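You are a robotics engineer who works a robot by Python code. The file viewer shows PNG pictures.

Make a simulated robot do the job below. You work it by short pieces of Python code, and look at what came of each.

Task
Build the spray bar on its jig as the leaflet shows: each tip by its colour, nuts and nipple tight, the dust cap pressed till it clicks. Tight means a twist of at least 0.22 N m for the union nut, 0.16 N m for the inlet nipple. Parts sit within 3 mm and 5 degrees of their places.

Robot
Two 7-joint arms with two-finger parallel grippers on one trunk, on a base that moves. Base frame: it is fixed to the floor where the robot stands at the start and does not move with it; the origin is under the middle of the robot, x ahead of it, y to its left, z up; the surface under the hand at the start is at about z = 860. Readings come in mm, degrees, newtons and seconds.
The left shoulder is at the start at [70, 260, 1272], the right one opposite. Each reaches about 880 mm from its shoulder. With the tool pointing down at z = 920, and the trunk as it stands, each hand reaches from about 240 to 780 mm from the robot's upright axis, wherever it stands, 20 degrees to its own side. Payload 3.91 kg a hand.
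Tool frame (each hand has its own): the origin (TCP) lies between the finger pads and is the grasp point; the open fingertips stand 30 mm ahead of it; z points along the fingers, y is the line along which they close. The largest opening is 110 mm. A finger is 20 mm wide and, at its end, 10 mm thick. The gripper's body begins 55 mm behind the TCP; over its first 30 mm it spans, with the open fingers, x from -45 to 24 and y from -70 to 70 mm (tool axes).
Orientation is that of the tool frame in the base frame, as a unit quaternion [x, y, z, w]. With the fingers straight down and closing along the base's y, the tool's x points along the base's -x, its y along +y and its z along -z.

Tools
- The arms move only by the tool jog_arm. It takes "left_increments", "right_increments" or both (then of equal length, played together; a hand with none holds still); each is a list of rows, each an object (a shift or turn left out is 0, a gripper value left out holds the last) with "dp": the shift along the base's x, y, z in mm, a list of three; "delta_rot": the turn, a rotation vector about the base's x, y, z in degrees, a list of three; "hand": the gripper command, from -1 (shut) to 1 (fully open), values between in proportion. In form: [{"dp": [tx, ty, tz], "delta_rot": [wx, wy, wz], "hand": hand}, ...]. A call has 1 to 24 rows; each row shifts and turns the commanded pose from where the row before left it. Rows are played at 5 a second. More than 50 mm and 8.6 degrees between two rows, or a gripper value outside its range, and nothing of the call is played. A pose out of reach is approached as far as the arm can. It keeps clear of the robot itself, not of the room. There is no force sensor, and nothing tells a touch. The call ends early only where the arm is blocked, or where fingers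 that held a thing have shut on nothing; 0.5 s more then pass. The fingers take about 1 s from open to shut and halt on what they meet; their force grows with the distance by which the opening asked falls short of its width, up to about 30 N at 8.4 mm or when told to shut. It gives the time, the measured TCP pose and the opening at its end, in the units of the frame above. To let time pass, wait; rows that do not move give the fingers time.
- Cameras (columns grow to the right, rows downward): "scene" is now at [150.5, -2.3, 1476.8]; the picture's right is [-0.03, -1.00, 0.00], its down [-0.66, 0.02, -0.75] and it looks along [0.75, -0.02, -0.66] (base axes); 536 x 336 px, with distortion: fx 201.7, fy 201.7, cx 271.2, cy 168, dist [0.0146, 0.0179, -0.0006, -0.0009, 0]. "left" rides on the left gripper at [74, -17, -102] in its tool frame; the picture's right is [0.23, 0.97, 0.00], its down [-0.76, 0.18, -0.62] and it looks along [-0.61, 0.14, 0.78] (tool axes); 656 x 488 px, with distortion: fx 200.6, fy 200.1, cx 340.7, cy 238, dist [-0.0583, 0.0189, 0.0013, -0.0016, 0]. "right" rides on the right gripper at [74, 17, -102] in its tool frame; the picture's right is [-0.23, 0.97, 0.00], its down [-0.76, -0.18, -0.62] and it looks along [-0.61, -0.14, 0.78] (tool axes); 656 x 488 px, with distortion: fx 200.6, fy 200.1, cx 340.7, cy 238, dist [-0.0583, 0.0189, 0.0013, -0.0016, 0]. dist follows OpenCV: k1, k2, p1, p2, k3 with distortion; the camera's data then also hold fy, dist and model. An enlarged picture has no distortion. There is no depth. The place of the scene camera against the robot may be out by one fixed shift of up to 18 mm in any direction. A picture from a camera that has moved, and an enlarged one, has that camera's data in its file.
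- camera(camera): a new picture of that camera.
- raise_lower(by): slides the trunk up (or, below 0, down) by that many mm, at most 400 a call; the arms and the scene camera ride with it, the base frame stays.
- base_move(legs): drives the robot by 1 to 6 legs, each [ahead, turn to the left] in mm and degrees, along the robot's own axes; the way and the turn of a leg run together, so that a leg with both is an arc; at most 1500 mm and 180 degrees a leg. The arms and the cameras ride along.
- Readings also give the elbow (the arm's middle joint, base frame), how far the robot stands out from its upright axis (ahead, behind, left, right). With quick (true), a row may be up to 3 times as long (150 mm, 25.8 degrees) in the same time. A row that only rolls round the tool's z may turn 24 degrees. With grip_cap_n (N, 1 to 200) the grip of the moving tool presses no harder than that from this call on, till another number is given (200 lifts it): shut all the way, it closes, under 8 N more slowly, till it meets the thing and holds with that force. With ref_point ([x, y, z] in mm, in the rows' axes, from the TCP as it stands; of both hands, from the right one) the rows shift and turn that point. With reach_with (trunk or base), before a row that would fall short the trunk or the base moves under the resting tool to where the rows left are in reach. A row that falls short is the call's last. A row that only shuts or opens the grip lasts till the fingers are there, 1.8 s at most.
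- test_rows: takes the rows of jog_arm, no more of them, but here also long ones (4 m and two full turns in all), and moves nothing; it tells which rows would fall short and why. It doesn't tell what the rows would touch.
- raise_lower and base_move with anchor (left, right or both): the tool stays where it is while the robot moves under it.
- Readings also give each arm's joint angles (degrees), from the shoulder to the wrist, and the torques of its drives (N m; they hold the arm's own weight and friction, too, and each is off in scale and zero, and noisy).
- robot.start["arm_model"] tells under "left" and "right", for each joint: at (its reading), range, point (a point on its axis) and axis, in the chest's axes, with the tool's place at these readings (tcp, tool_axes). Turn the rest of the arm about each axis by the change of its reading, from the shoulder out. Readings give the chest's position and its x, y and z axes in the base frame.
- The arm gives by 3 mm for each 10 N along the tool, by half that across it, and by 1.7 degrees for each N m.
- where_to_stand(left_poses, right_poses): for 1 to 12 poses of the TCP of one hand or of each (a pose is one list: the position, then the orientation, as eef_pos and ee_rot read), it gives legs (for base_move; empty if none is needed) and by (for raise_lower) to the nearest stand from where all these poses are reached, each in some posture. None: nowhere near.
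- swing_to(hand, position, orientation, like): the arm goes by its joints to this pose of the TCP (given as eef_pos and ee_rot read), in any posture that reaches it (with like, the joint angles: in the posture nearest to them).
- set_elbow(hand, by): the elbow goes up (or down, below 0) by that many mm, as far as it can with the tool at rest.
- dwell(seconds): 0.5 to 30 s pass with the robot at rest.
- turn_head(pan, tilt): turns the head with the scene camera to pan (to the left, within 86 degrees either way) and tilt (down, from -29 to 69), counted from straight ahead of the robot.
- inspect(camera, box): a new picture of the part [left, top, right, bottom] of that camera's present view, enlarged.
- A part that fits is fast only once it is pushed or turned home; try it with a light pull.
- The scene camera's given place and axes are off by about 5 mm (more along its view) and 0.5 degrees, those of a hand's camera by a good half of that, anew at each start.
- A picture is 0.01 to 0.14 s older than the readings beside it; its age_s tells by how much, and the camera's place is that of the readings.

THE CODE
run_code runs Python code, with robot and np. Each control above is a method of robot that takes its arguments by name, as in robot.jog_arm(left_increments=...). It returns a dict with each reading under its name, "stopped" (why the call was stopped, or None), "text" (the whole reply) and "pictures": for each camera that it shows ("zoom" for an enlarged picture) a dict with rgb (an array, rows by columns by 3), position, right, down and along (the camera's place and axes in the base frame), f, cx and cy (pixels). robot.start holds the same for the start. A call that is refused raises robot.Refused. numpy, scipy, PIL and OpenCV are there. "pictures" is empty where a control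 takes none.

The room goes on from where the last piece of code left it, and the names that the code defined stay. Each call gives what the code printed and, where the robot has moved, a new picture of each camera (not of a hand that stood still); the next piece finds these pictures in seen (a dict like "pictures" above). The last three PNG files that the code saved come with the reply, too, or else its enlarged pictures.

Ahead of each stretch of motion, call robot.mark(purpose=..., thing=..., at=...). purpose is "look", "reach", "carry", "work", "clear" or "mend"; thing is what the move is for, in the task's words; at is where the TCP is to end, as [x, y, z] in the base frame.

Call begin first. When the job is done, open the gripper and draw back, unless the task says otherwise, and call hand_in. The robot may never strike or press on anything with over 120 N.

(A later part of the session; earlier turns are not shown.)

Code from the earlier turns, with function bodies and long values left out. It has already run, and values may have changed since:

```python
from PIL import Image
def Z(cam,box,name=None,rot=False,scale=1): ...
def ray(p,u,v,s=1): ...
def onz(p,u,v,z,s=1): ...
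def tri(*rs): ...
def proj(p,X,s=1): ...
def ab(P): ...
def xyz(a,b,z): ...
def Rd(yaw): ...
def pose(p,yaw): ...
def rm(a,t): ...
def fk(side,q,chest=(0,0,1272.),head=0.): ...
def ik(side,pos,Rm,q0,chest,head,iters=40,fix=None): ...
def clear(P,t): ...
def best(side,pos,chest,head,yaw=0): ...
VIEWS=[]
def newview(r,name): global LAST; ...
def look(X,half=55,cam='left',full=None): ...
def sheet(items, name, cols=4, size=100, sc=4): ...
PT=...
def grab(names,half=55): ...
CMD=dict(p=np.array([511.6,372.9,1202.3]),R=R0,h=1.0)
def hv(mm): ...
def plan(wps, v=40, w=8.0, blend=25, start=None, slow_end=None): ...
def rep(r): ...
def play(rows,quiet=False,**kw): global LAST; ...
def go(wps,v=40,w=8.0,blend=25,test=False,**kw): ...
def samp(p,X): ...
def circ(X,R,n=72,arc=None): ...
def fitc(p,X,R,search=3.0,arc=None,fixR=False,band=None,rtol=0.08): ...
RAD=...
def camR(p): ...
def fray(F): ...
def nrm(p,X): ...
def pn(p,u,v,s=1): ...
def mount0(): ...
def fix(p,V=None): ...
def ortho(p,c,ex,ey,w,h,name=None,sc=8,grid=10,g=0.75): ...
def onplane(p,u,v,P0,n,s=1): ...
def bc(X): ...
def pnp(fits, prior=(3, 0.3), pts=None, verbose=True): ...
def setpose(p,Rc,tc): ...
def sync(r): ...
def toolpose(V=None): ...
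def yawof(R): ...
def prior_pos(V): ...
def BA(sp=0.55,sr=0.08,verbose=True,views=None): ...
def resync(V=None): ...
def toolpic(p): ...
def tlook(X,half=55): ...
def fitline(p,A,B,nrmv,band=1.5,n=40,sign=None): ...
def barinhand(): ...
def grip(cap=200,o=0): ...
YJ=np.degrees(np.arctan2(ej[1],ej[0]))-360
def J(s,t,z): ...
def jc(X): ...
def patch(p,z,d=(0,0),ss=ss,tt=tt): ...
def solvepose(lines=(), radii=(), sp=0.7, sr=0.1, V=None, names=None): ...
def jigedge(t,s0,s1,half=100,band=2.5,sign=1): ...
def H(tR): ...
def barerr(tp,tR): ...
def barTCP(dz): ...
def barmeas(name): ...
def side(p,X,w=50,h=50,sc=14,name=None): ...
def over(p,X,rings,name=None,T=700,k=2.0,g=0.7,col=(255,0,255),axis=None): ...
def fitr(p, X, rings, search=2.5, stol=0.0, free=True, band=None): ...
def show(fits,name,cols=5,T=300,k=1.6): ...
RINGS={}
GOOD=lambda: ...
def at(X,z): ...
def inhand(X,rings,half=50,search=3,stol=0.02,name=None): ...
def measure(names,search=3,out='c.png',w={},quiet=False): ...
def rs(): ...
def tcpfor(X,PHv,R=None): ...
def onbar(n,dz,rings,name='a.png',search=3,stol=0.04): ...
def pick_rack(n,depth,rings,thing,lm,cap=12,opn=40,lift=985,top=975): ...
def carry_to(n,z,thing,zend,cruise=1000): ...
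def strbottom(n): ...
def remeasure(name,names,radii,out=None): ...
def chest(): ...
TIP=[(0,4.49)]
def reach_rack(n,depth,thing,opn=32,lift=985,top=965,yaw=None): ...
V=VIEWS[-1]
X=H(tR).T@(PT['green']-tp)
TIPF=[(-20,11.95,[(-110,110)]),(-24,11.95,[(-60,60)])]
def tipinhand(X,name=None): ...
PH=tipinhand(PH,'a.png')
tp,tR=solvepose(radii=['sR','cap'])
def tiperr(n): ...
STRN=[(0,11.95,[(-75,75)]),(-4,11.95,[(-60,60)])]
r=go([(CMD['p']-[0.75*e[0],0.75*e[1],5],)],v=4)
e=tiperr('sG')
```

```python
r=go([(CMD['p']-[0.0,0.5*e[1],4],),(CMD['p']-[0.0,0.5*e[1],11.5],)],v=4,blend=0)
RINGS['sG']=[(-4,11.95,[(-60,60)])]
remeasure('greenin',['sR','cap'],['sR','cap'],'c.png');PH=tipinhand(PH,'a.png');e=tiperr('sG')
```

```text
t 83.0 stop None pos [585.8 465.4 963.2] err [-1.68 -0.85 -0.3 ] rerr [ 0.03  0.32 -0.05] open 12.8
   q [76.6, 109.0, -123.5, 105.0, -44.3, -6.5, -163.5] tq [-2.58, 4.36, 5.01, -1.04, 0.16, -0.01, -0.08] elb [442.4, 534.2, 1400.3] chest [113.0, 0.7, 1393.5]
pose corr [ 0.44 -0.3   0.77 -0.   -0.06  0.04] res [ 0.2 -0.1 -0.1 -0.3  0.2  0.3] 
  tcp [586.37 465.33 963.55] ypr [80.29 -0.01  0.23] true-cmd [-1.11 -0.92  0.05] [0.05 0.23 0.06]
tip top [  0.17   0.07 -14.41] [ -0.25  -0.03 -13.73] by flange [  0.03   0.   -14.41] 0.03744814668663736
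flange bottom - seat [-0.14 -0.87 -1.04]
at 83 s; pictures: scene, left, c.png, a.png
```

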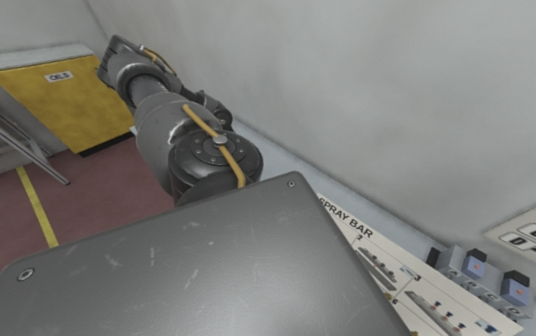

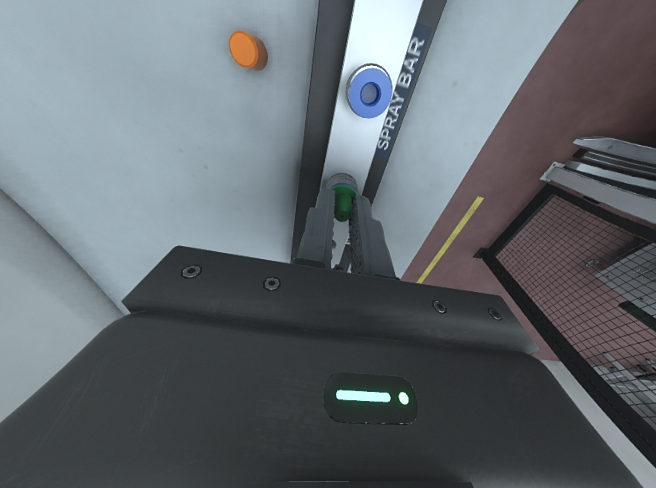

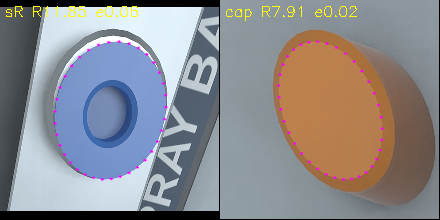

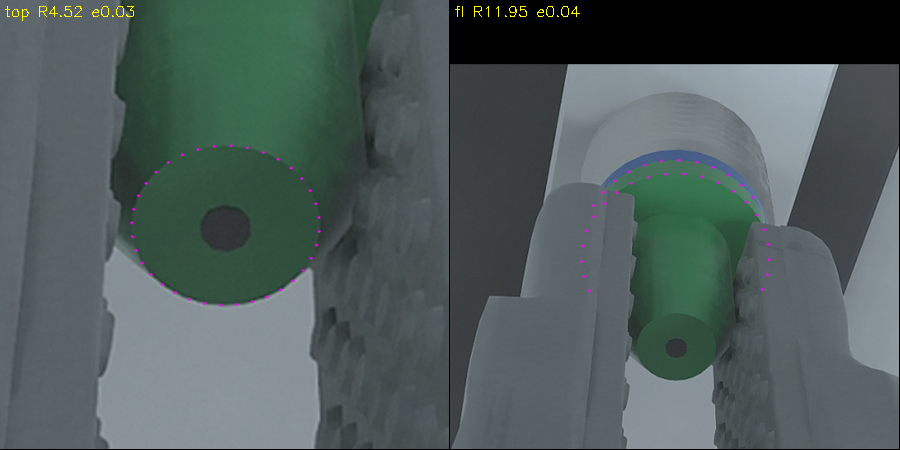

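```python
r=go([(CMD['p']+[0,0.6,-2],)],v=3)
remeasure('greenpress',['sR','cap'],['sR','cap'],'c.png');e=tiperr('sG')
robot.mark(purpose='clear',thing='green tip',at=list(at(PT['bG'],1000)))
r=play([dict(dp=[0,0,2]),dict(hand=hv(32))])
remeasure('greenrel',['sR','cap'],['sR','cap'],'c.png')
TIPA=[(0,4.5),(-20,11.95,[(-130,130)])]
F=onbar('bG',28,TIPA,stol=0.01)
```

```text
t 83.6 stop None pos [585.7 465.4 963.2] err [-1.78 -1.45  1.7 ] rerr [ 0.09  0.07 -0.05] open 12.8
   q [76.5, 109.1, -123.6, 104.9, -44.0, -6.4, -163.6] tq [-3.76, 4.27, 3.89, -1.04, -0.11, -0.07, 0.02] elb [440.6, 536.4, 1397.5] chest [111.1, -1.6, 1394.1]
pose corr [-0.1   0.01  0.26 -0.01 -0.01 -0.01] res [ 0.1  0.1  0.1 -0.1 -0.  -0.2] 
  tcp [586.25 465.32 963.61] ypr [80.26 -0.06  0.05] true-cmd [-1.24 -1.53  2.11] [0.07 0.04 0.03]
flange bottom - seat [-0.13 -0.86 -0.98]
t 84.2 stop None pos [586.9 468.2 962.9] err [-0.58  1.35 -0.6 ] rerr [-0.06  0.25 -0.05] open 32.3
   q [76.5, 109.1, -123.5, 104.8, -44.0, -6.2, -163.8] tq [-2.93, 4.8, 5.37, -0.99, -0.02, -0.11, 0.1] elb [440.9, 534.3, 1399.8] chest [111.7, -0.3, 1394.0]
pose corr [ 0.56 -0.71 -0.41 -0.03 -0.06  0.03] res [ 0.2 -0.1  0.4 -0.3  0.1  0.3] 
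  tcp [586.99 467.31 963.03] ypr [80.28  0.08  0.13] true-cmd [-0.49  0.46 -0.47] [-0.06  0.14  0.05]
bG at dz [-0.64  0.38 28.  ] by size [-0.57  0.37 27.89] 0.033
at 84 s; pictures: scene, left, c.png, a.png
```

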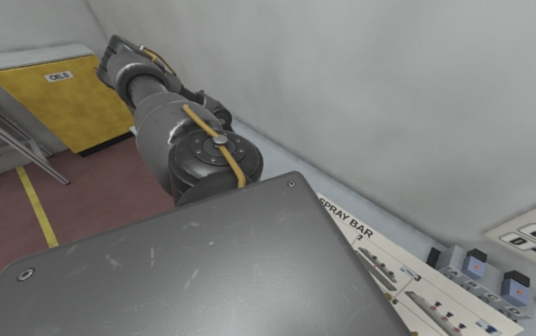

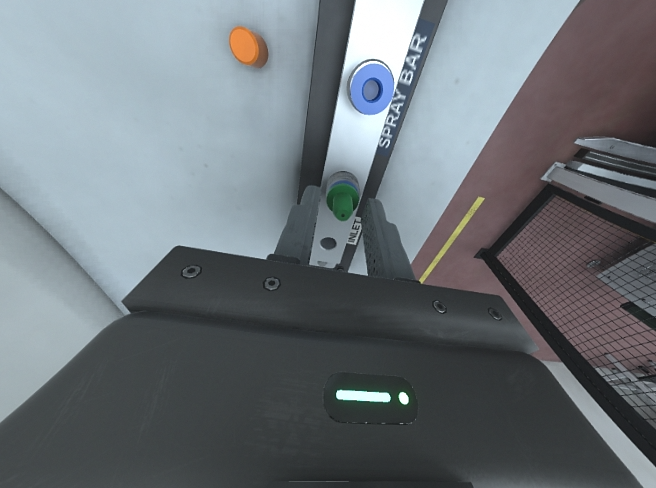

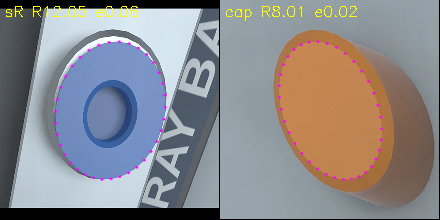

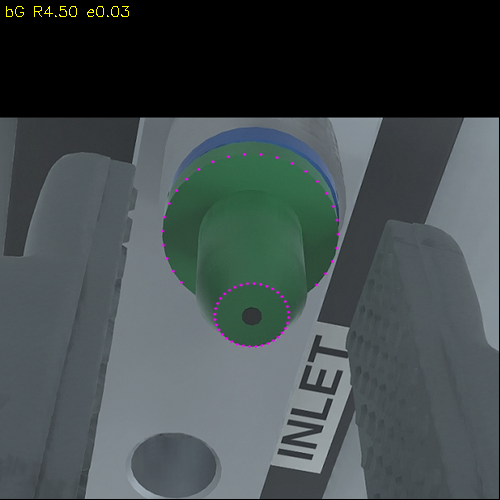

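```python
PT['tG']=F['X'].copy();RINGS['tG']=TIPA;RAD['tG']=4.5
for n in ('red','white','yel'): RINGS[n]=TIPA;RAD[n]=4.5
CMD['p']=CMD['p']+[-0.5,0,-0.6]
def tip_fetch(n,seat,thing,lm):
    global PH
    reach_rack(n,14.5,thing,lift=1000)
    measure([n]+lm,out=None);tp,tR=solvepose(radii=[n]);X=H(tR).T@(PT[n]-tp);print('part in hand',X)
    assert np.abs(X[:2]).max()<3 and abs(X[2]+14.5)<2.2
    grip(12);PH=tipinhand(X)
    r=carry_to(seat,977,thing,964)
    newview(r,n+'h');PH=tipinhand(PH,'a.png');RINGS[seat]=STRN
tip_fetch('red','sR','red tip',['white'])
measure(['sR','sY','cap']);tp,tR=solvepose(radii=['sY','cap']);e=tiperr('sR');tiperr('bR')
```

```text
t 87.9 stop None pos [666.6  64.1 914. ] err [-2.21  0.44 -0.49] rerr [ 0.1   0.24 -0.05] open 32.3
   q [69.3, 51.7, -105.6, 102.1, -61.0, -18.7, -108.0] tq [22.03, 4.36, 6.74, 0.17, 0.09, -0.15, -0.08] elb [673.1, 267.1, 1293.9] chest [112.1, -1.2, 1393.8]
{'red': array([ 0.16, -0.65]), 'white': array([-0.1, -0.3])}
pose corr [ 0.75  0.61  0.56  0.05 -0.03  0.09] res [ 1.2  0.6  0.  -1.3 -0.4] 
  tcp [667.89  65.24 914.5 ] ypr [80.3  -0.12  0.19] true-cmd [-0.92  1.58  0.  ] [0.15 0.17 0.07]
part in hand [ -1.43  -1.22 -14.5 ]
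t 89.9 stop None pos [667.7  64.8 913.6] err [-1.11  1.14 -0.89] rerr [0.1  0.24 0.27] open 13.2
   q [70.1, 51.5, -106.7, 102.2, -60.4, -18.3, -107.5] tq [22.26, 4.31, 6.35, 0.15, -0.02, -0.05, -0.12] elb [671.8, 266.3, 1298.8] chest [112.8, 0.1, 1393.3]
tip top [ -1.46   0.12 -14.5 ] [ -1.22   0.18 -14.91] by flange [ -1.44  -0.23 -14.5 ] 0.03702469723417199
t 93.7 stop None pos [573.9 399.8 977.3] err [-0.34  0.06  0.3 ] rerr [-0.15  0.18  0.2 ] open 13.1
   q [74.2, 106.8, -119.0, 117.2, -47.5, -14.1, -151.5] tq [-1.36, 5.34, 5.23, 0.08, 0.02, -0.05, -0.05] elb [455.9, 529.5, 1401.9] chest [112.8, 0.4, 1393.7]
tip top [ -1.49   0.1  -14.5 ] [ -1.17   0.18 -15.03] by flange [ -1.47  -0.22 -14.5 ] 0.039376033755813104
{'sR': array([-0.08, -0.18]), 'sY': array([-0.01, -0.61]), 'cap': array([ 0.49, -0.51])}
pose corr [ 0.28  0.14 -0.57  0.09 -0.05 -0.  ] res [-1.   0.3  0.9 -0.6  2.  -0.1  0.6  0.2] 
  tcp [574.57 399.89 977.53] ypr [80.48  0.13  0.04] true-cmd [0.33 0.15 0.53] [-0.12  0.06  0.25]
flange bottom - seat [ 0.27  0.04 12.85]
flange bottom - seat [ 0.13  0.72 16.85]
at 94 s; pictures: scene, left, a.png, c.png
```

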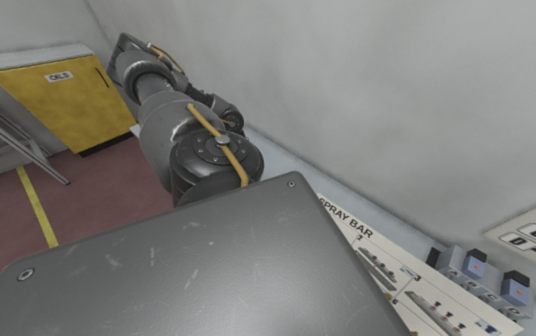

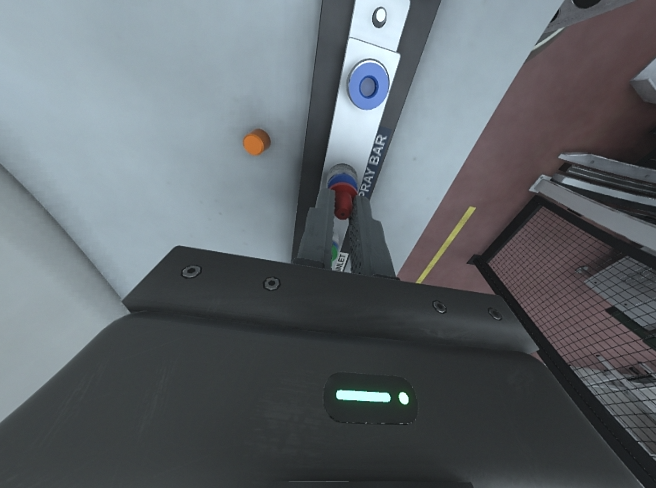

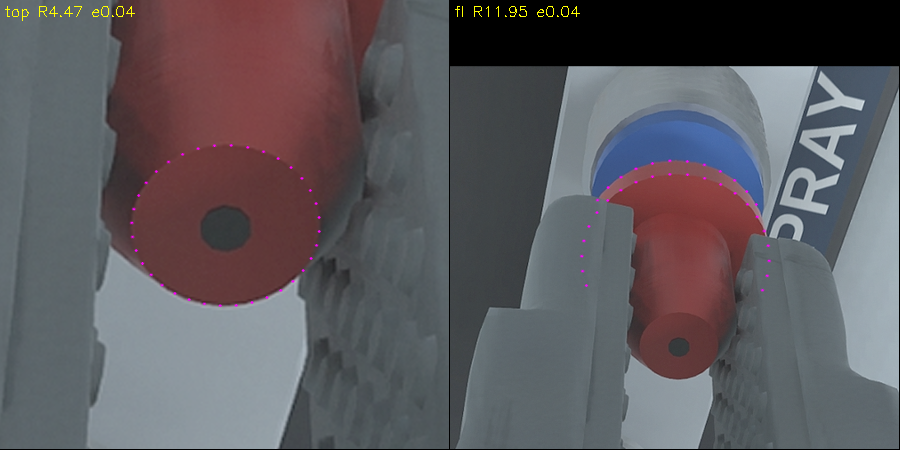

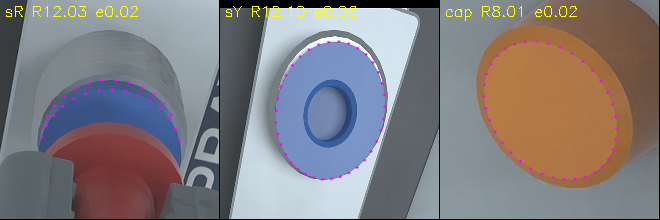

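```python
def tip_set(n,seat,boss,thing,lm,rad,dxy=(0,0)):
    global PH
    e=tiperr(seat)
    r=go([(CMD['p']+[dxy[0],dxy[1],-4],),(CMD['p']+[dxy[0],dxy[1],-e[2]-2],)],v=4,blend=0)
    remeasure(n+'in',lm,rad,'c.png');PH=tipinhand(PH);e=tiperr(seat)
    assert e[2]<1.0 and np.hypot(*e[:2])<1.5
    robot.mark(purpose='clear',thing=thing,at=list(at(PT[boss],1000)))
    r=play([dict(dp=[0,0,1.2]),dict(hand=hv(32))])
    remeasure(n+'rel',lm,rad,'c.png')
    return onbar(boss,28,TIPA,stol=0.01)
F=tip_set('red','sR','bR','red tip',['sY','cap'],['cap'],(0,-0.3))
PT['tR']=F['X'].copy();RINGS['tR']=TIPA;RAD['tR']=4.5
```

```text
flange bottom - seat [ 0.27  0.04 12.85]
t 95.2 stop None pos [573.2 399.6 964.9] err [-1.04  0.16  2.75] rerr [-0.06  0.25  0.27] open 13.1
   q [73.6, 105.0, -121.9, 115.7, -44.0, -14.5, -151.9] tq [-1.92, 4.75, 3.6, -0.23, 0.06, -0.03, 0.01] elb [465.3, 522.6, 1399.4] chest [111.0, -0.6, 1393.8]
pose corr [ 0.29 -0.32  0.23  0.01 -0.03  0.05] res [ 0.1 -0.3 -0.1  0.3  0.6] 
  tcp [573.98 399.49 964.91] ypr [80.55  0.07  0.08] true-cmd [-0.27  0.05  2.77] [-0.06  0.09  0.32]
tip top [ -1.44  -0.03 -14.5 ] [ -1.32   0.   -14.69] by flange [ -1.43  -0.13 -14.5 ] 0.03277179343097463
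flange bottom - seat [-0.41 -0.25  0.23]
t 96.2 stop None pos [572.8 399.7 963.4] err [-1.44  0.26  0.05] rerr [-0.06  0.25  0.27] open 32.2
   q [73.6, 104.9, -122.0, 115.7, -43.8, -14.6, -151.9] tq [0.34, 5.76, 4.64, -0.09, 0.03, -0.11, 0.0] elb [468.2, 524.8, 1399.4] chest [111.3, 0.0, 1392.8]
pose corr [ 1.02  0.11 -0.05  0.01 -0.05 -0.  ] res [ 0.  -0.  -0.1  0.1  0.7] 
  tcp [574.1  399.68 963.59] ypr [80.56  0.04  0.07] true-cmd [-0.14  0.24  0.24] [-0.03  0.08  0.33]
bR at dz [ 0.4  -0.68 28.  ] by size [ 0.29 -0.65 28.18] 0.027
at 96 s; pictures: scene, left, c.png, a.png
```

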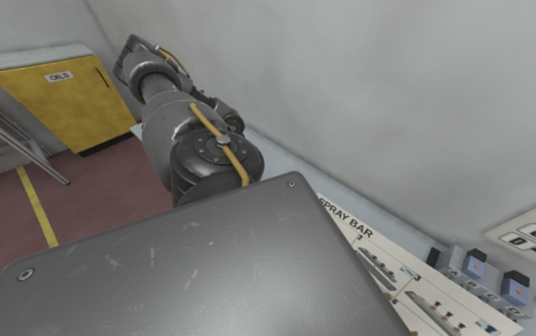

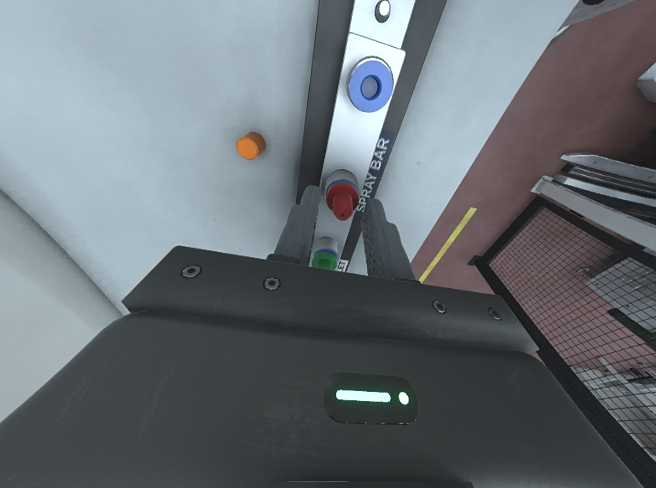

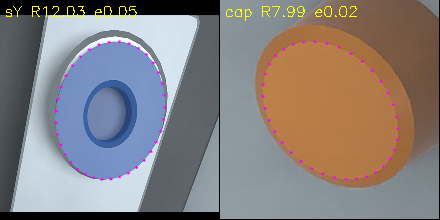

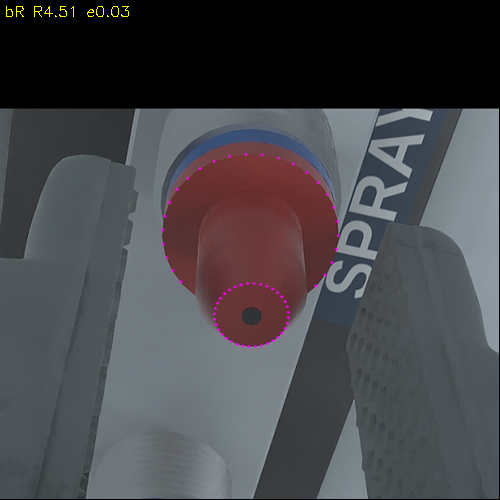

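```python
tip_fetch('yel','sY','yellow tip',['white'])
measure(['sY','cap','pinS','sFR','sBR']);tp,tR=solvepose(radii=['cap']);e=tiperr('sY');tiperr('bY')
```

```text
t 100.1 stop None pos [654.1 -18.1 913.5] err [-0.54  0.82 -0.99] rerr [-0.06  0.25  0.27] open 32.2
   q [71.2, 39.5, -106.4, 97.4, -63.2, -17.7, -99.3] tq [25.62, 3.52, 6.15, 0.46, 0.06, -0.15, -0.03] elb [679.3, 189.9, 1284.9] chest [111.4, -0.3, 1393.3]
{'yel': array([-0.43,  0.72]), 'white': array([-0.62,  1.38])}
pose corr [-0.06  0.42 -0.62 -0.03  0.01 -0.09] res [ 1.   0.7  0.4 -1.1 -0.7] 
  tcp [653.73 -17.43 913.42] ypr [80.5   0.13  0.2 ] true-cmd [-0.91  1.5  -1.07] [-0.09  0.21  0.27]
part in hand [ -1.3   -1.19 -13.43]
t 102.1 stop None pos [654.5 -18.3 914. ] err [-0.14  0.62 -0.49] rerr [-0.06  0.25  0.27] open 12.9
   q [71.3, 39.5, -106.3, 97.3, -63.3, -17.6, -99.3] tq [25.44, 2.48, 6.71, 0.25, 0.02, 0.1, -0.02] elb [679.3, 189.9, 1284.9] chest [111.6, 0.0, 1393.3]
tip top [ -1.62   0.13 -13.43] [ -1.47   0.17 -13.67] by flange [ -1.57  -0.21 -13.43] 0.03877095870825521
t 106.2 stop None pos [563.  331.3 975.6] err [ 0.41  0.29 -1.4 ] rerr [-0.06  0.25  0.27] open 13.3
   q [71.8, 99.1, -117.3, 126.2, -49.5, -22.1, -137.0] tq [1.88, 5.85, 4.49, 0.55, 0.08, 0.01, -0.07] elb [500.3, 507.2, 1391.0] chest [111.7, 0.1, 1392.5]
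tip top [ -1.63   0.11 -13.43] [ -1.47   0.15 -13.7 ] by flange [ -1.61  -0.22 -13.43] 0.038919637028385155
{'sY': array([-0.38,  0.55]), 'cap': array([-0.3 ,  0.64]), 'pinS': array([-0.34,  0.56]), 'sFR': array([-0.27,  0.46]), 'sBR': array([-0.15,  0.51])}
pose corr [ 0.2  -0.28  0.41  0.01  0.01 -0.04] res [-0.3  0.2 -0.2  0.4  1.2 -0.4 -0.6  0.1  0.   0.9  0.1] 
  tcp [563.04 331.29 976.6 ] ypr [80.53  0.09  0.17] true-cmd [ 0.45  0.28 -0.4 ] [-0.06  0.19  0.3 ]
flange bottom - seat [ 0.34  0.2  12.99]
flange bottom - seat [ 0.35  0.93 16.99]
at 106 s; pictures: scene, left, a.png, c.png
```

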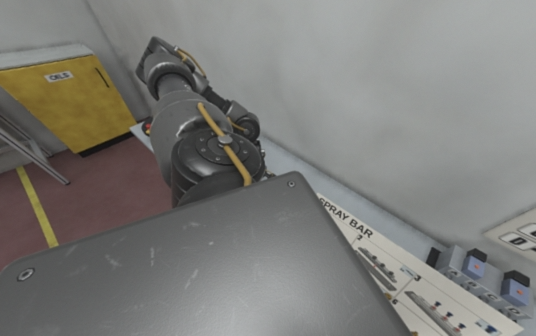

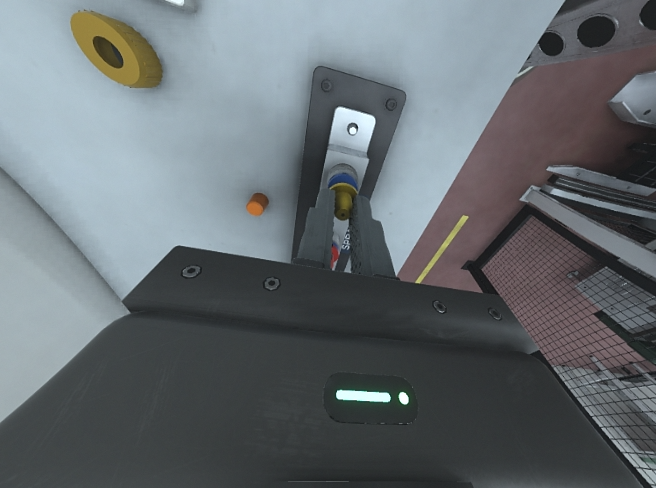

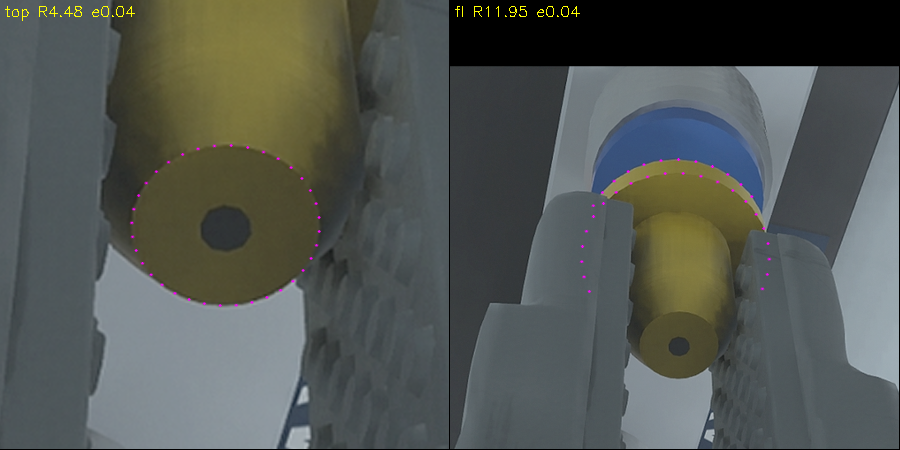

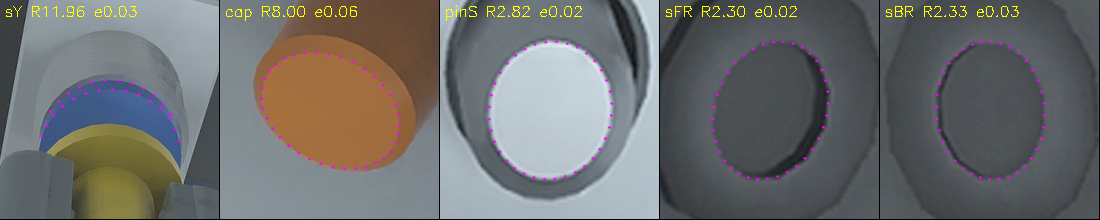

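```python
F=tip_set('yel','sY','bY','yellow tip',['cap','pinS','sFR','sBR'],['cap'],(0,-0.5))
PT['tY']=F['X'].copy();RINGS['tY']=TIPA;RAD['tY']=4.5
VN={W['name']:W for W in VIEWS}
rings=[(0,7.69),(0,17),(-2,18.7),(-20,18.7),(-22,18.7)]
Image.fromarray(np.hstack([over(fix(VN[k]['z']['nut1'],VN[k]),PT['nut1'],rings,k=1.3,g=0.55) for k in ('barlift','bargrasp')])).save('b.png')
print(PT['nut1'])
for k in ('barlift','bargrasp','barhover'): G=fitr(fix(VN[k]['z']['nut1'],VN[k]),PT['nut1'],[(0,17)],search=0.5,stol=0.04);print(G['X'],G['R'])
```

```text
flange bottom - seat [ 0.34  0.2  12.99]
t 107.9 stop None pos [562.  331.  962.9] err [-0.59  0.49  0.89] rerr [-0.06  0.25  0.27] open 13.3
   q [70.4, 97.2, -119.3, 124.5, -45.8, -22.8, -137.8] tq [1.53, 5.48, 3.86, -0.03, 0.19, 0.02, -0.08] elb [510.7, 500.5, 1386.8] chest [111.1, -0.1, 1392.6]
pose corr [-0.17 -0.97  0.1   0.01 -0.02 -0.02] res [-0.3  0.4  0.8 -0.3 -0.9  0.   0.1  0.6  0.2] 
  tcp [562.57 330.38 963.61] ypr [80.58  0.01  0.22] true-cmd [-0.01 -0.13  1.6 ] [0.03 0.22 0.35]
tip top [ -1.57  -0.02 -13.43] [ -1.59  -0.02 -13.39] by flange [ -1.57  -0.12 -13.43] 0.027692757409130887
flange bottom - seat [-0.24 -0.59  0.  ]
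t 108.7 stop None pos [561.7 330.8 962.5] err [-0.89  0.29 -0.71] rerr [-0.06  0.25  0.27] open 31.8
   q [70.3, 97.1, -119.3, 124.6, -45.7, -23.0, -137.7] tq [2.28, 5.44, 4.39, 0.95, 0.06, -0.14, 0.04] elb [510.7, 500.5, 1386.8] chest [111.4, 0.1, 1392.4]
pose corr [-0.06 -0.92  0.08  0.01 -0.02  0.  ] res [-0.3  0.5  1.  -0.4 -0.9  0.   0.1  0.7  0.2] 
  tcp [562.33 330.22 963.2 ] ypr [80.61 -0.    0.2 ] true-cmd [-0.25 -0.28 -0.02] [0.04 0.19 0.38]
bY at dz [ 0.14 -0.17 28.  ] by size [ 0.11 -0.16 28.05] 0.032
[734.64 252.8  881.87]
[734.67 252.8  881.87] 16.945729058863712
[734.66 252.8  881.87] 16.953321592556364
[734.65 252.83 881.87] 16.9441919659468
at 109 s; pictures: scene, left, c.png, a.png, b.png
```

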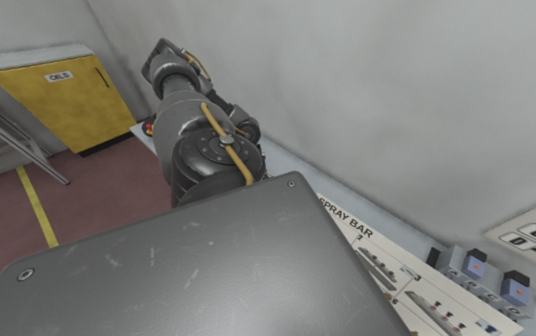

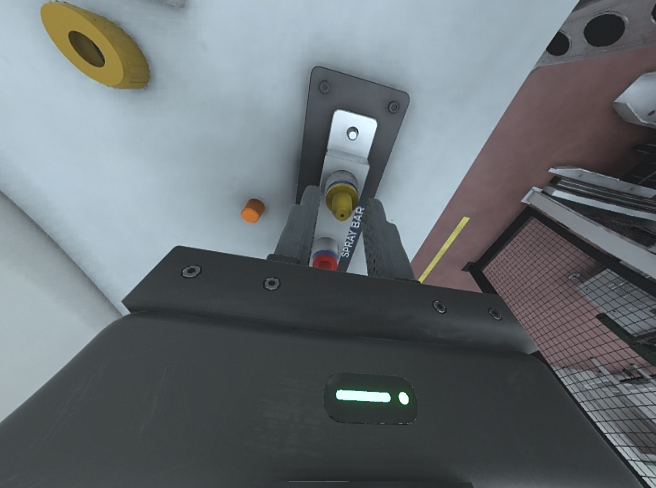

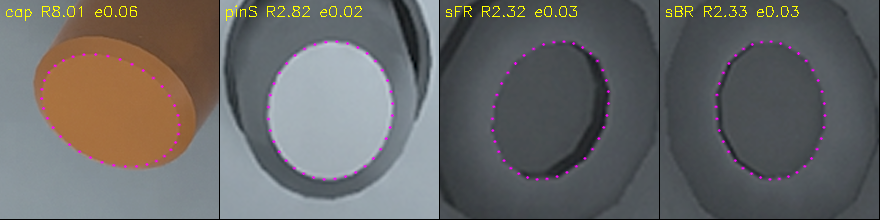

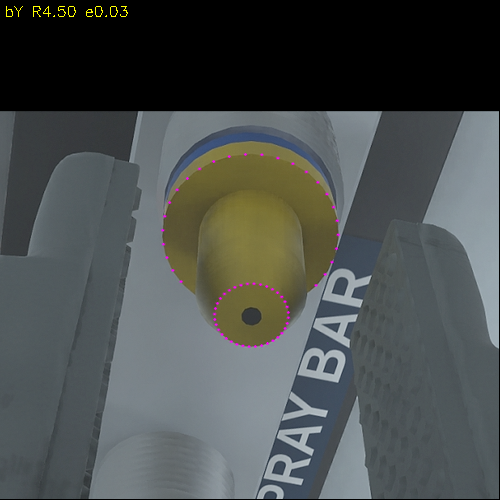

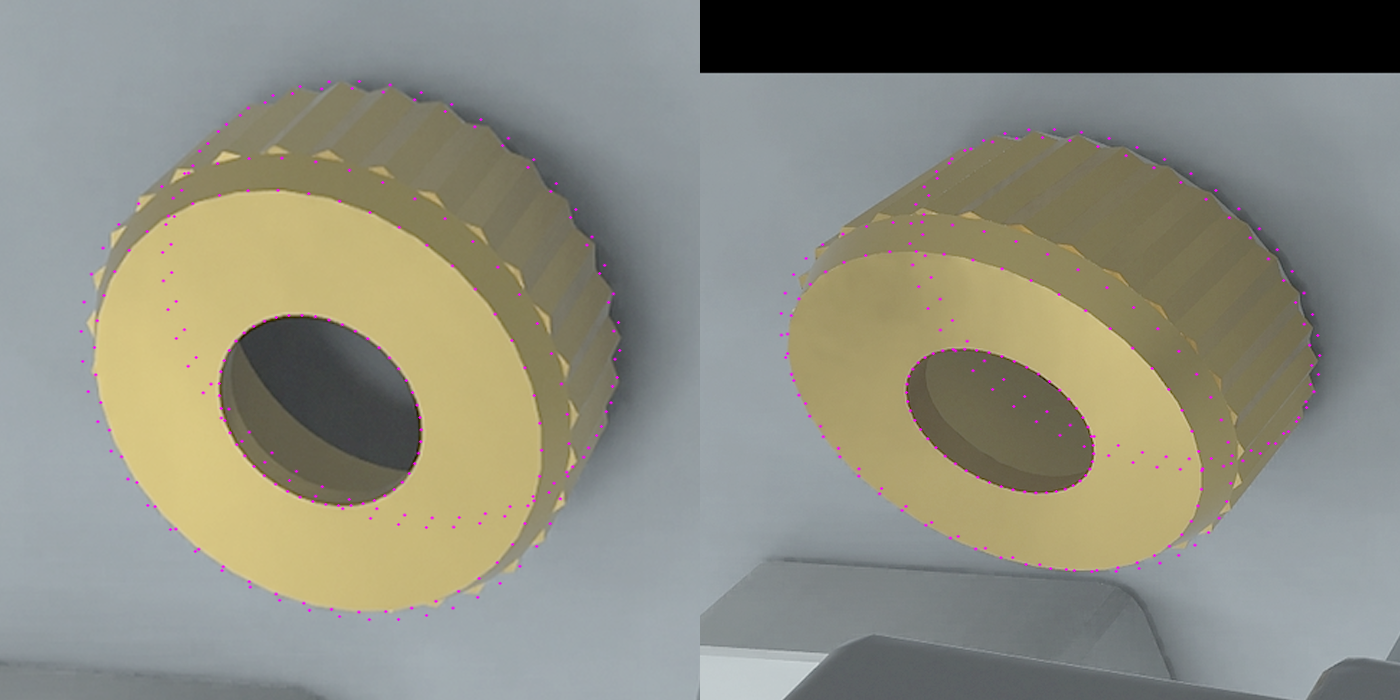

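```python
NUT=[(0,7.69),(0,16.95)]
for n in ('nut1','nut2','nut3'): RINGS[n]=NUT;RAD[n]=7.69
PT['nut2'][2]=PT['nut3'][2]=PT['nut1'][2]
def turnpath(A,B,y0,y1,o=None,n=4):
    return [(np.array(A)+(np.array(B)-np.array(A))*k/n,y0+(y1-y0)*k/n,o) for k in range(1,n+1)]
g=at(PT['nut1'],PT['nut1'][2]+12.5)
robot.mark(purpose='reach',thing='union nut',at=list(g))
p0=at(CMD['p'],1000)
wp=[(at(p0,975),),(p0,YJ+15)]+turnpath(p0,at(g,965),YJ+15,20,54)+[(g+[0,0,14],),(g,)]
rows,_=plan(wp,v=30,w=8.4,blend=15);print(len(rows))
r=play(rows);print(r['text'].split('left joints allow')[1][:60] if 'left joints allow' in r['text'] else '')
newview(r,'nut1g');measure(['nut1','cap','white']);tp,tR=solvepose(radii=['nut1'],names=['nut1']);print('in hand',H(tR).T@(PT['nut1']-tp))
```

```text
41
t 117.8 stop None pos [734.6 253.  893.6] err [-0.04  0.2  -0.77] rerr [0.11 0.02 0.39] open 54.1
   q [58.2, 71.2, -98.4, 88.1, -51.0, -8.7, 159.3] tq [14.91, 8.63, 6.03, -0.48, 0.07, -0.17, 0.04] elb [620.1, 391.2, 1310.6] chest [112.0, -0.3, 1393.2]
 a turn about the tool's z of: [340.0, -10.0]
trunk travel l
not in view white
{'nut1': array([ 0.39, -0.17]), 'cap': array([ 0.16, -0.45])}
pose corr [ 0.04  0.47  0.12  0.02 -0.    0.01] res [0.1 0.1 0. ] 
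  tcp [734.64 253.81 894.34] ypr [20.37 -0.06  0.07] true-cmd [-0.01  1.   -0.03] [ 0.09 -0.03  0.37]
in hand [ -0.35  -0.96 -12.47]
at 118 s; pictures: scene, left, c.png
```

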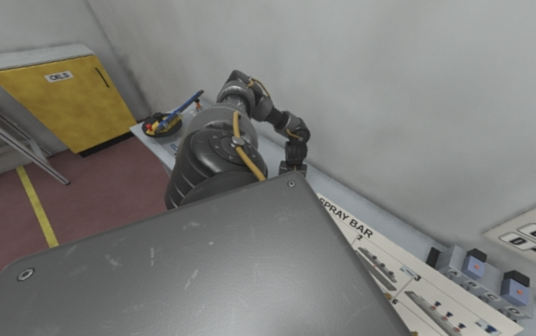

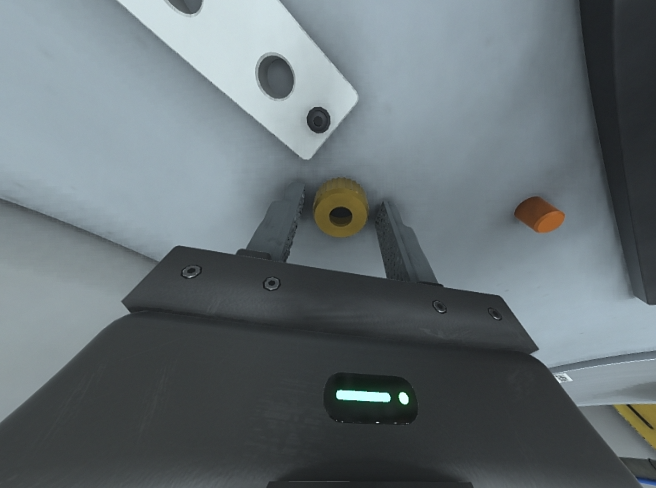

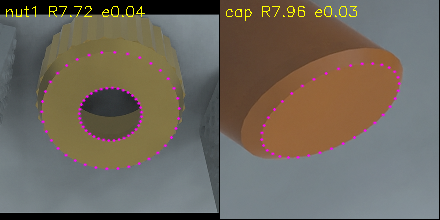

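```python
X=H(tR).T@(PT['nut1']-tp)
grip(16);F=inhand(X,NUT);PH=F['X'].copy()
tgt=at(PT['bG'],984)-H(Rd(42))@(PH*[1,1,0])
robot.mark(purpose='carry',thing='union nut',at=list(at(tgt,950)))
p0=CMD['p'].copy()
r=go([(p0+[0,0,30],),(at(p0+0.25*(tgt-p0),1000),28),(at(tgt,1012),42),(tgt,)],v=32,blend=18)
newview(r,'nut1h');F=inhand(PH,NUT,name='a.png');PH=F['X'].copy()
measure(['tR','cap','inlet','pinB','sFL','sBL','tY']);tp,tR=solvepose(radii=['tR','cap'])
def nuterr(b):
    tp,tR=toolpose();e=tp+H(tR)@PH-PT[b];print('top - ref',e);return e
e=nuterr('bG')
```

```text
t 118.9 stop None pos [735.2 252.9 894.3] err [ 0.56  0.1  -0.07] rerr [ 0.02 -0.11  0.39] open 37.5
   q [58.3, 71.3, -98.4, 87.9, -51.0, -8.5, 159.2] tq [15.35, 8.07, 5.84, -1.25, -0.03, -0.06, -0.04] elb [618.8, 389.2, 1310.6] chest [111.7, -0.3, 1393.2]
hand frame [ -1.1   -0.09 -12.47] by size [ -0.73  -0.   -13.07] rms 0.037
t 122.0 stop None pos [586.8 467.5 984.6] err [-0.22  0.27  0.6 ] rerr [-0.04  0.11  0.09] open 37.5
   q [64.2, 109.8, -112.8, 107.5, -42.5, -4.4, 160.5] tq [-2.94, 8.5, 5.75, -0.91, -0.06, -0.12, -0.03] elb [447.3, 529.1, 1425.9] chest [111.8, 0.1, 1392.6]
hand frame [ -1.14  -0.09 -12.47] by size [ -0.76   0.   -13.1 ] rms 0.043
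not in view tY
{'tR': array([ 0.16, -0.18]), 'cap': array([ 0.44, -0.33]), 'inlet': array([0.18, 0.6 ]), 'pinB': array([ 1.21, -1.68]), 'sFL': array([-3.25, -1.4 ]), 'sBL': array([0.7, 0.9])}
pose corr [ 0.33 -0.4  -0.01  0.14  0.01 -0.01] res [ -0.1  -0.2   0.9  -0.3   0.1   1.   -0.8  -3.3  17.8   5.6 -20.1  20.1   1.8  -6.2] 
  tcp [587.58 466.96 985.58] ypr [42.18  0.03  0.15] true-cmd [ 0.56 -0.27  1.58] [0.09 0.12 0.18]
top - ref [ 0.5  -0.28 50.92]
at 122 s; pictures: scene, left, a.png, c.png
```

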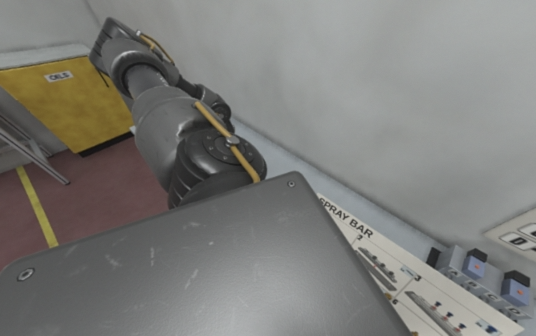

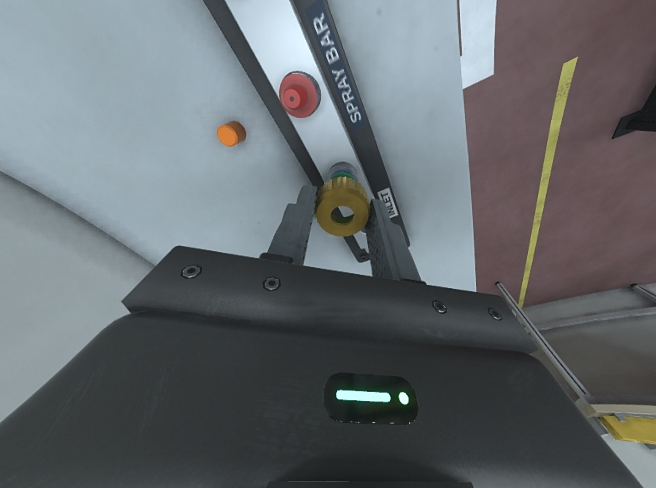

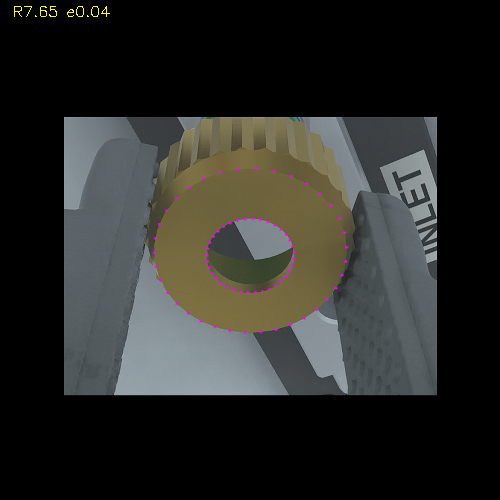

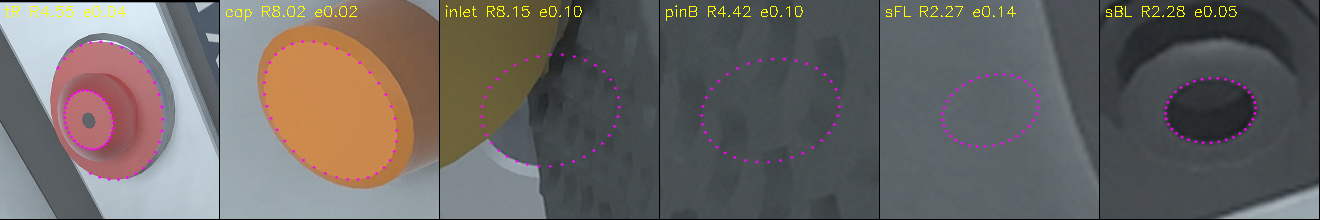

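```python
for n in ('inlet','pinB','sFL'): VIEWS[-1]['F'].pop(n)
PH=(F['X']+2*F['Xs'])/3
solvepose(radii=['tR','cap']);e=nuterr('bG')
r=go([(CMD['p']-[0.5*e[0],0.5*e[1],10],),(CMD['p']-[0.5*e[0],0.5*e[1],e[2]-24],)],v=7,blend=0)
remeasure('nut1h2',['tR','cap'],['tR','cap'],'c.png');e=nuterr('bG');F=inhand(PH,NUT,name='a.png')
```

```text
pose corr [ 0.31 -0.13 -0.3  -0.01 -0.01  0.11] res [-0.1 -0.   0.5 -0.2  0.2  0.7  0.3 -0.1] 
  tcp [587.47 467.05 985.15] ypr [42.3   0.12  0.03] true-cmd [ 0.45 -0.18  1.15] [-0.06  0.11  0.3 ]
top - ref [ 0.54 -0.01 50.07]
t 123.7 stop None pos [587.9 465.6 957.2] err [ 1.15 -1.63 -0.73] rerr [-0.04  0.11  0.09] open 37.5
   q [64.1, 106.0, -118.5, 104.7, -36.5, -4.9, 160.9] tq [-1.63, 8.46, 5.08, -1.09, -0.1, -0.05, -0.02] elb [463.7, 524.8, 1414.5] chest [111.9, 0.1, 1392.6]
pose corr [-0.47 -0.45  0.24  0.04 -0.07  0.09] res [ 0.1 -0.6  0.1 -0.1  0.6  0.3] 
  tcp [587.81 465.87 957.48] ypr [42.21  0.03  0.07] true-cmd [ 1.06 -1.36 -0.45] [0.03 0.06 0.21]
top - ref [ 0.89 -1.16 22.41]
hand frame [ -0.86  -0.1  -12.89] by size [ -0.63  -0.05 -13.25] rms 0.046
at 124 s; pictures: scene, left, c.png, a.png
```

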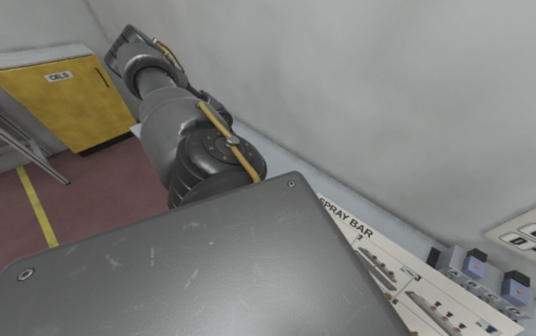

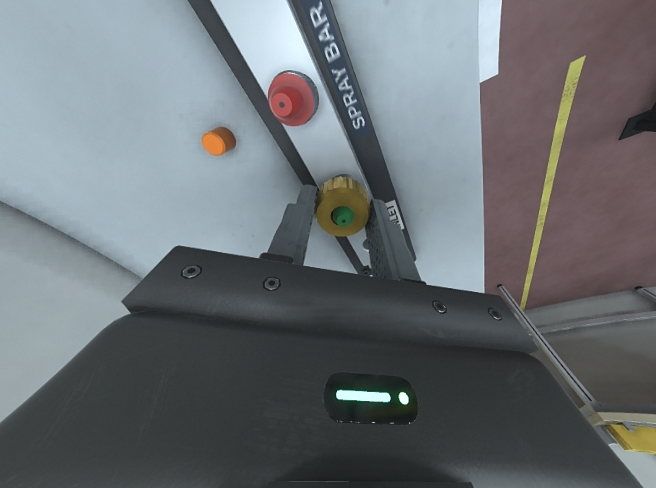

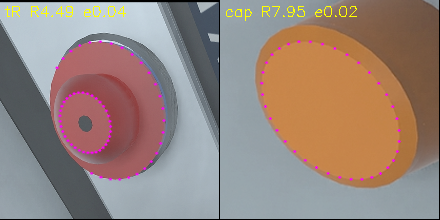

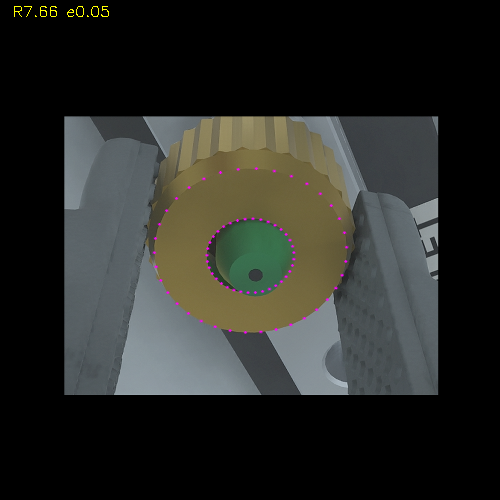

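```python
r=play([dict(dp=[-0.6,0.8,0]),dict(dp=[0,0,-1.5]),dict(dp=[0,0,-2]),dict(dp=[0,0,-1.5])])
tp,tR=remeasure('nut1h3',['tR','cap'],['tR','cap'],'c.png');e=nuterr('bG')
if tp[2]-CMD['p'][2]<1.3:
    r=play([dict(dp=[0,0,-1.5]),dict(dp=[0,0,-2]),dict(dp=[0,0,-1.5])])
    tp,tR=remeasure('nut1h4',['tR','cap'],['tR','cap'],'c.png');e=nuterr('bG')
F=inhand(PH,NUT,name='a.png')
def tq(n=12):
    T=[]
    for i in range(n):
        r=robot.test_rows(left_increments=[dict(dp=[0,0,0])])
        if 'left_joint torques' not in r: print(r.keys());r=robot.camera(camera='left');print(r.keys());return
        T.append(r['left_joint torques'])
    T=np.array(T);print('tq',T.mean(0),T.std(0));return T.mean(0)
tq()
```

```text
t 124.8 stop None pos [585.9 467.  953.5] err [-0.25 -1.03  0.57] rerr [-0.04  0.11  0.09] open 37.5
   q [64.0, 105.5, -119.6, 104.2, -35.1, -4.8, 160.7] tq [-2.13, 8.26, 4.42, -0.31, -0.04, 0.1, 0.04] elb [465.6, 519.0, 1412.1] chest [111.7, -0.0, 1392.6]
pose corr [ 0.19 -0.64  0.02  0.07 -0.05  0.15] res [-0.2 -0.6  0.1  0.2  0.7  0.3] 
  tcp [586.58 466.92 953.09] ypr [42.29  0.02  0.07] true-cmd [ 0.43 -1.11  0.17] [0.04 0.06 0.29]
top - ref [-0.33 -0.11 18.02]
t 125.8 stop None pos [585.8 466.9 953.4] err [-0.35 -1.13  5.47] rerr [0.21 0.08 0.31] open 37.5
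   q [63.9, 105.3, -119.8, 103.9, -34.8, -4.8, 160.8] tq [-2.61, 6.32, 2.63, -0.01, -0.09, 0.24, 0.04] elb [469.0, 523.7, 1410.5] chest [110.5, -1.7, 1391.5]
pose corr [ 0.38 -0.79 -0.07  0.01 -0.1   0.06] res [ 0.  -0.4  0.6 -0.1  0.5  0.5] 
  tcp [586.47 466.85 953.22] ypr [42.35 -0.19  0.09] true-cmd [ 0.32 -1.18  5.29] [ 0.19 -0.08  0.35]
top - ref [-0.41 -0.15 18.14]
hand frame [ -0.85  -0.07 -12.89] by size [ -0.66  -0.02 -13.21] rms 0.038
dict_keys(['stopped', 'text', 'every row is in reach', 'pictures'])
dict_keys(['stopped', 'text', 'taken', 'pictures'])
at 126 s; pictures: scene, left, c.png, a.png
```

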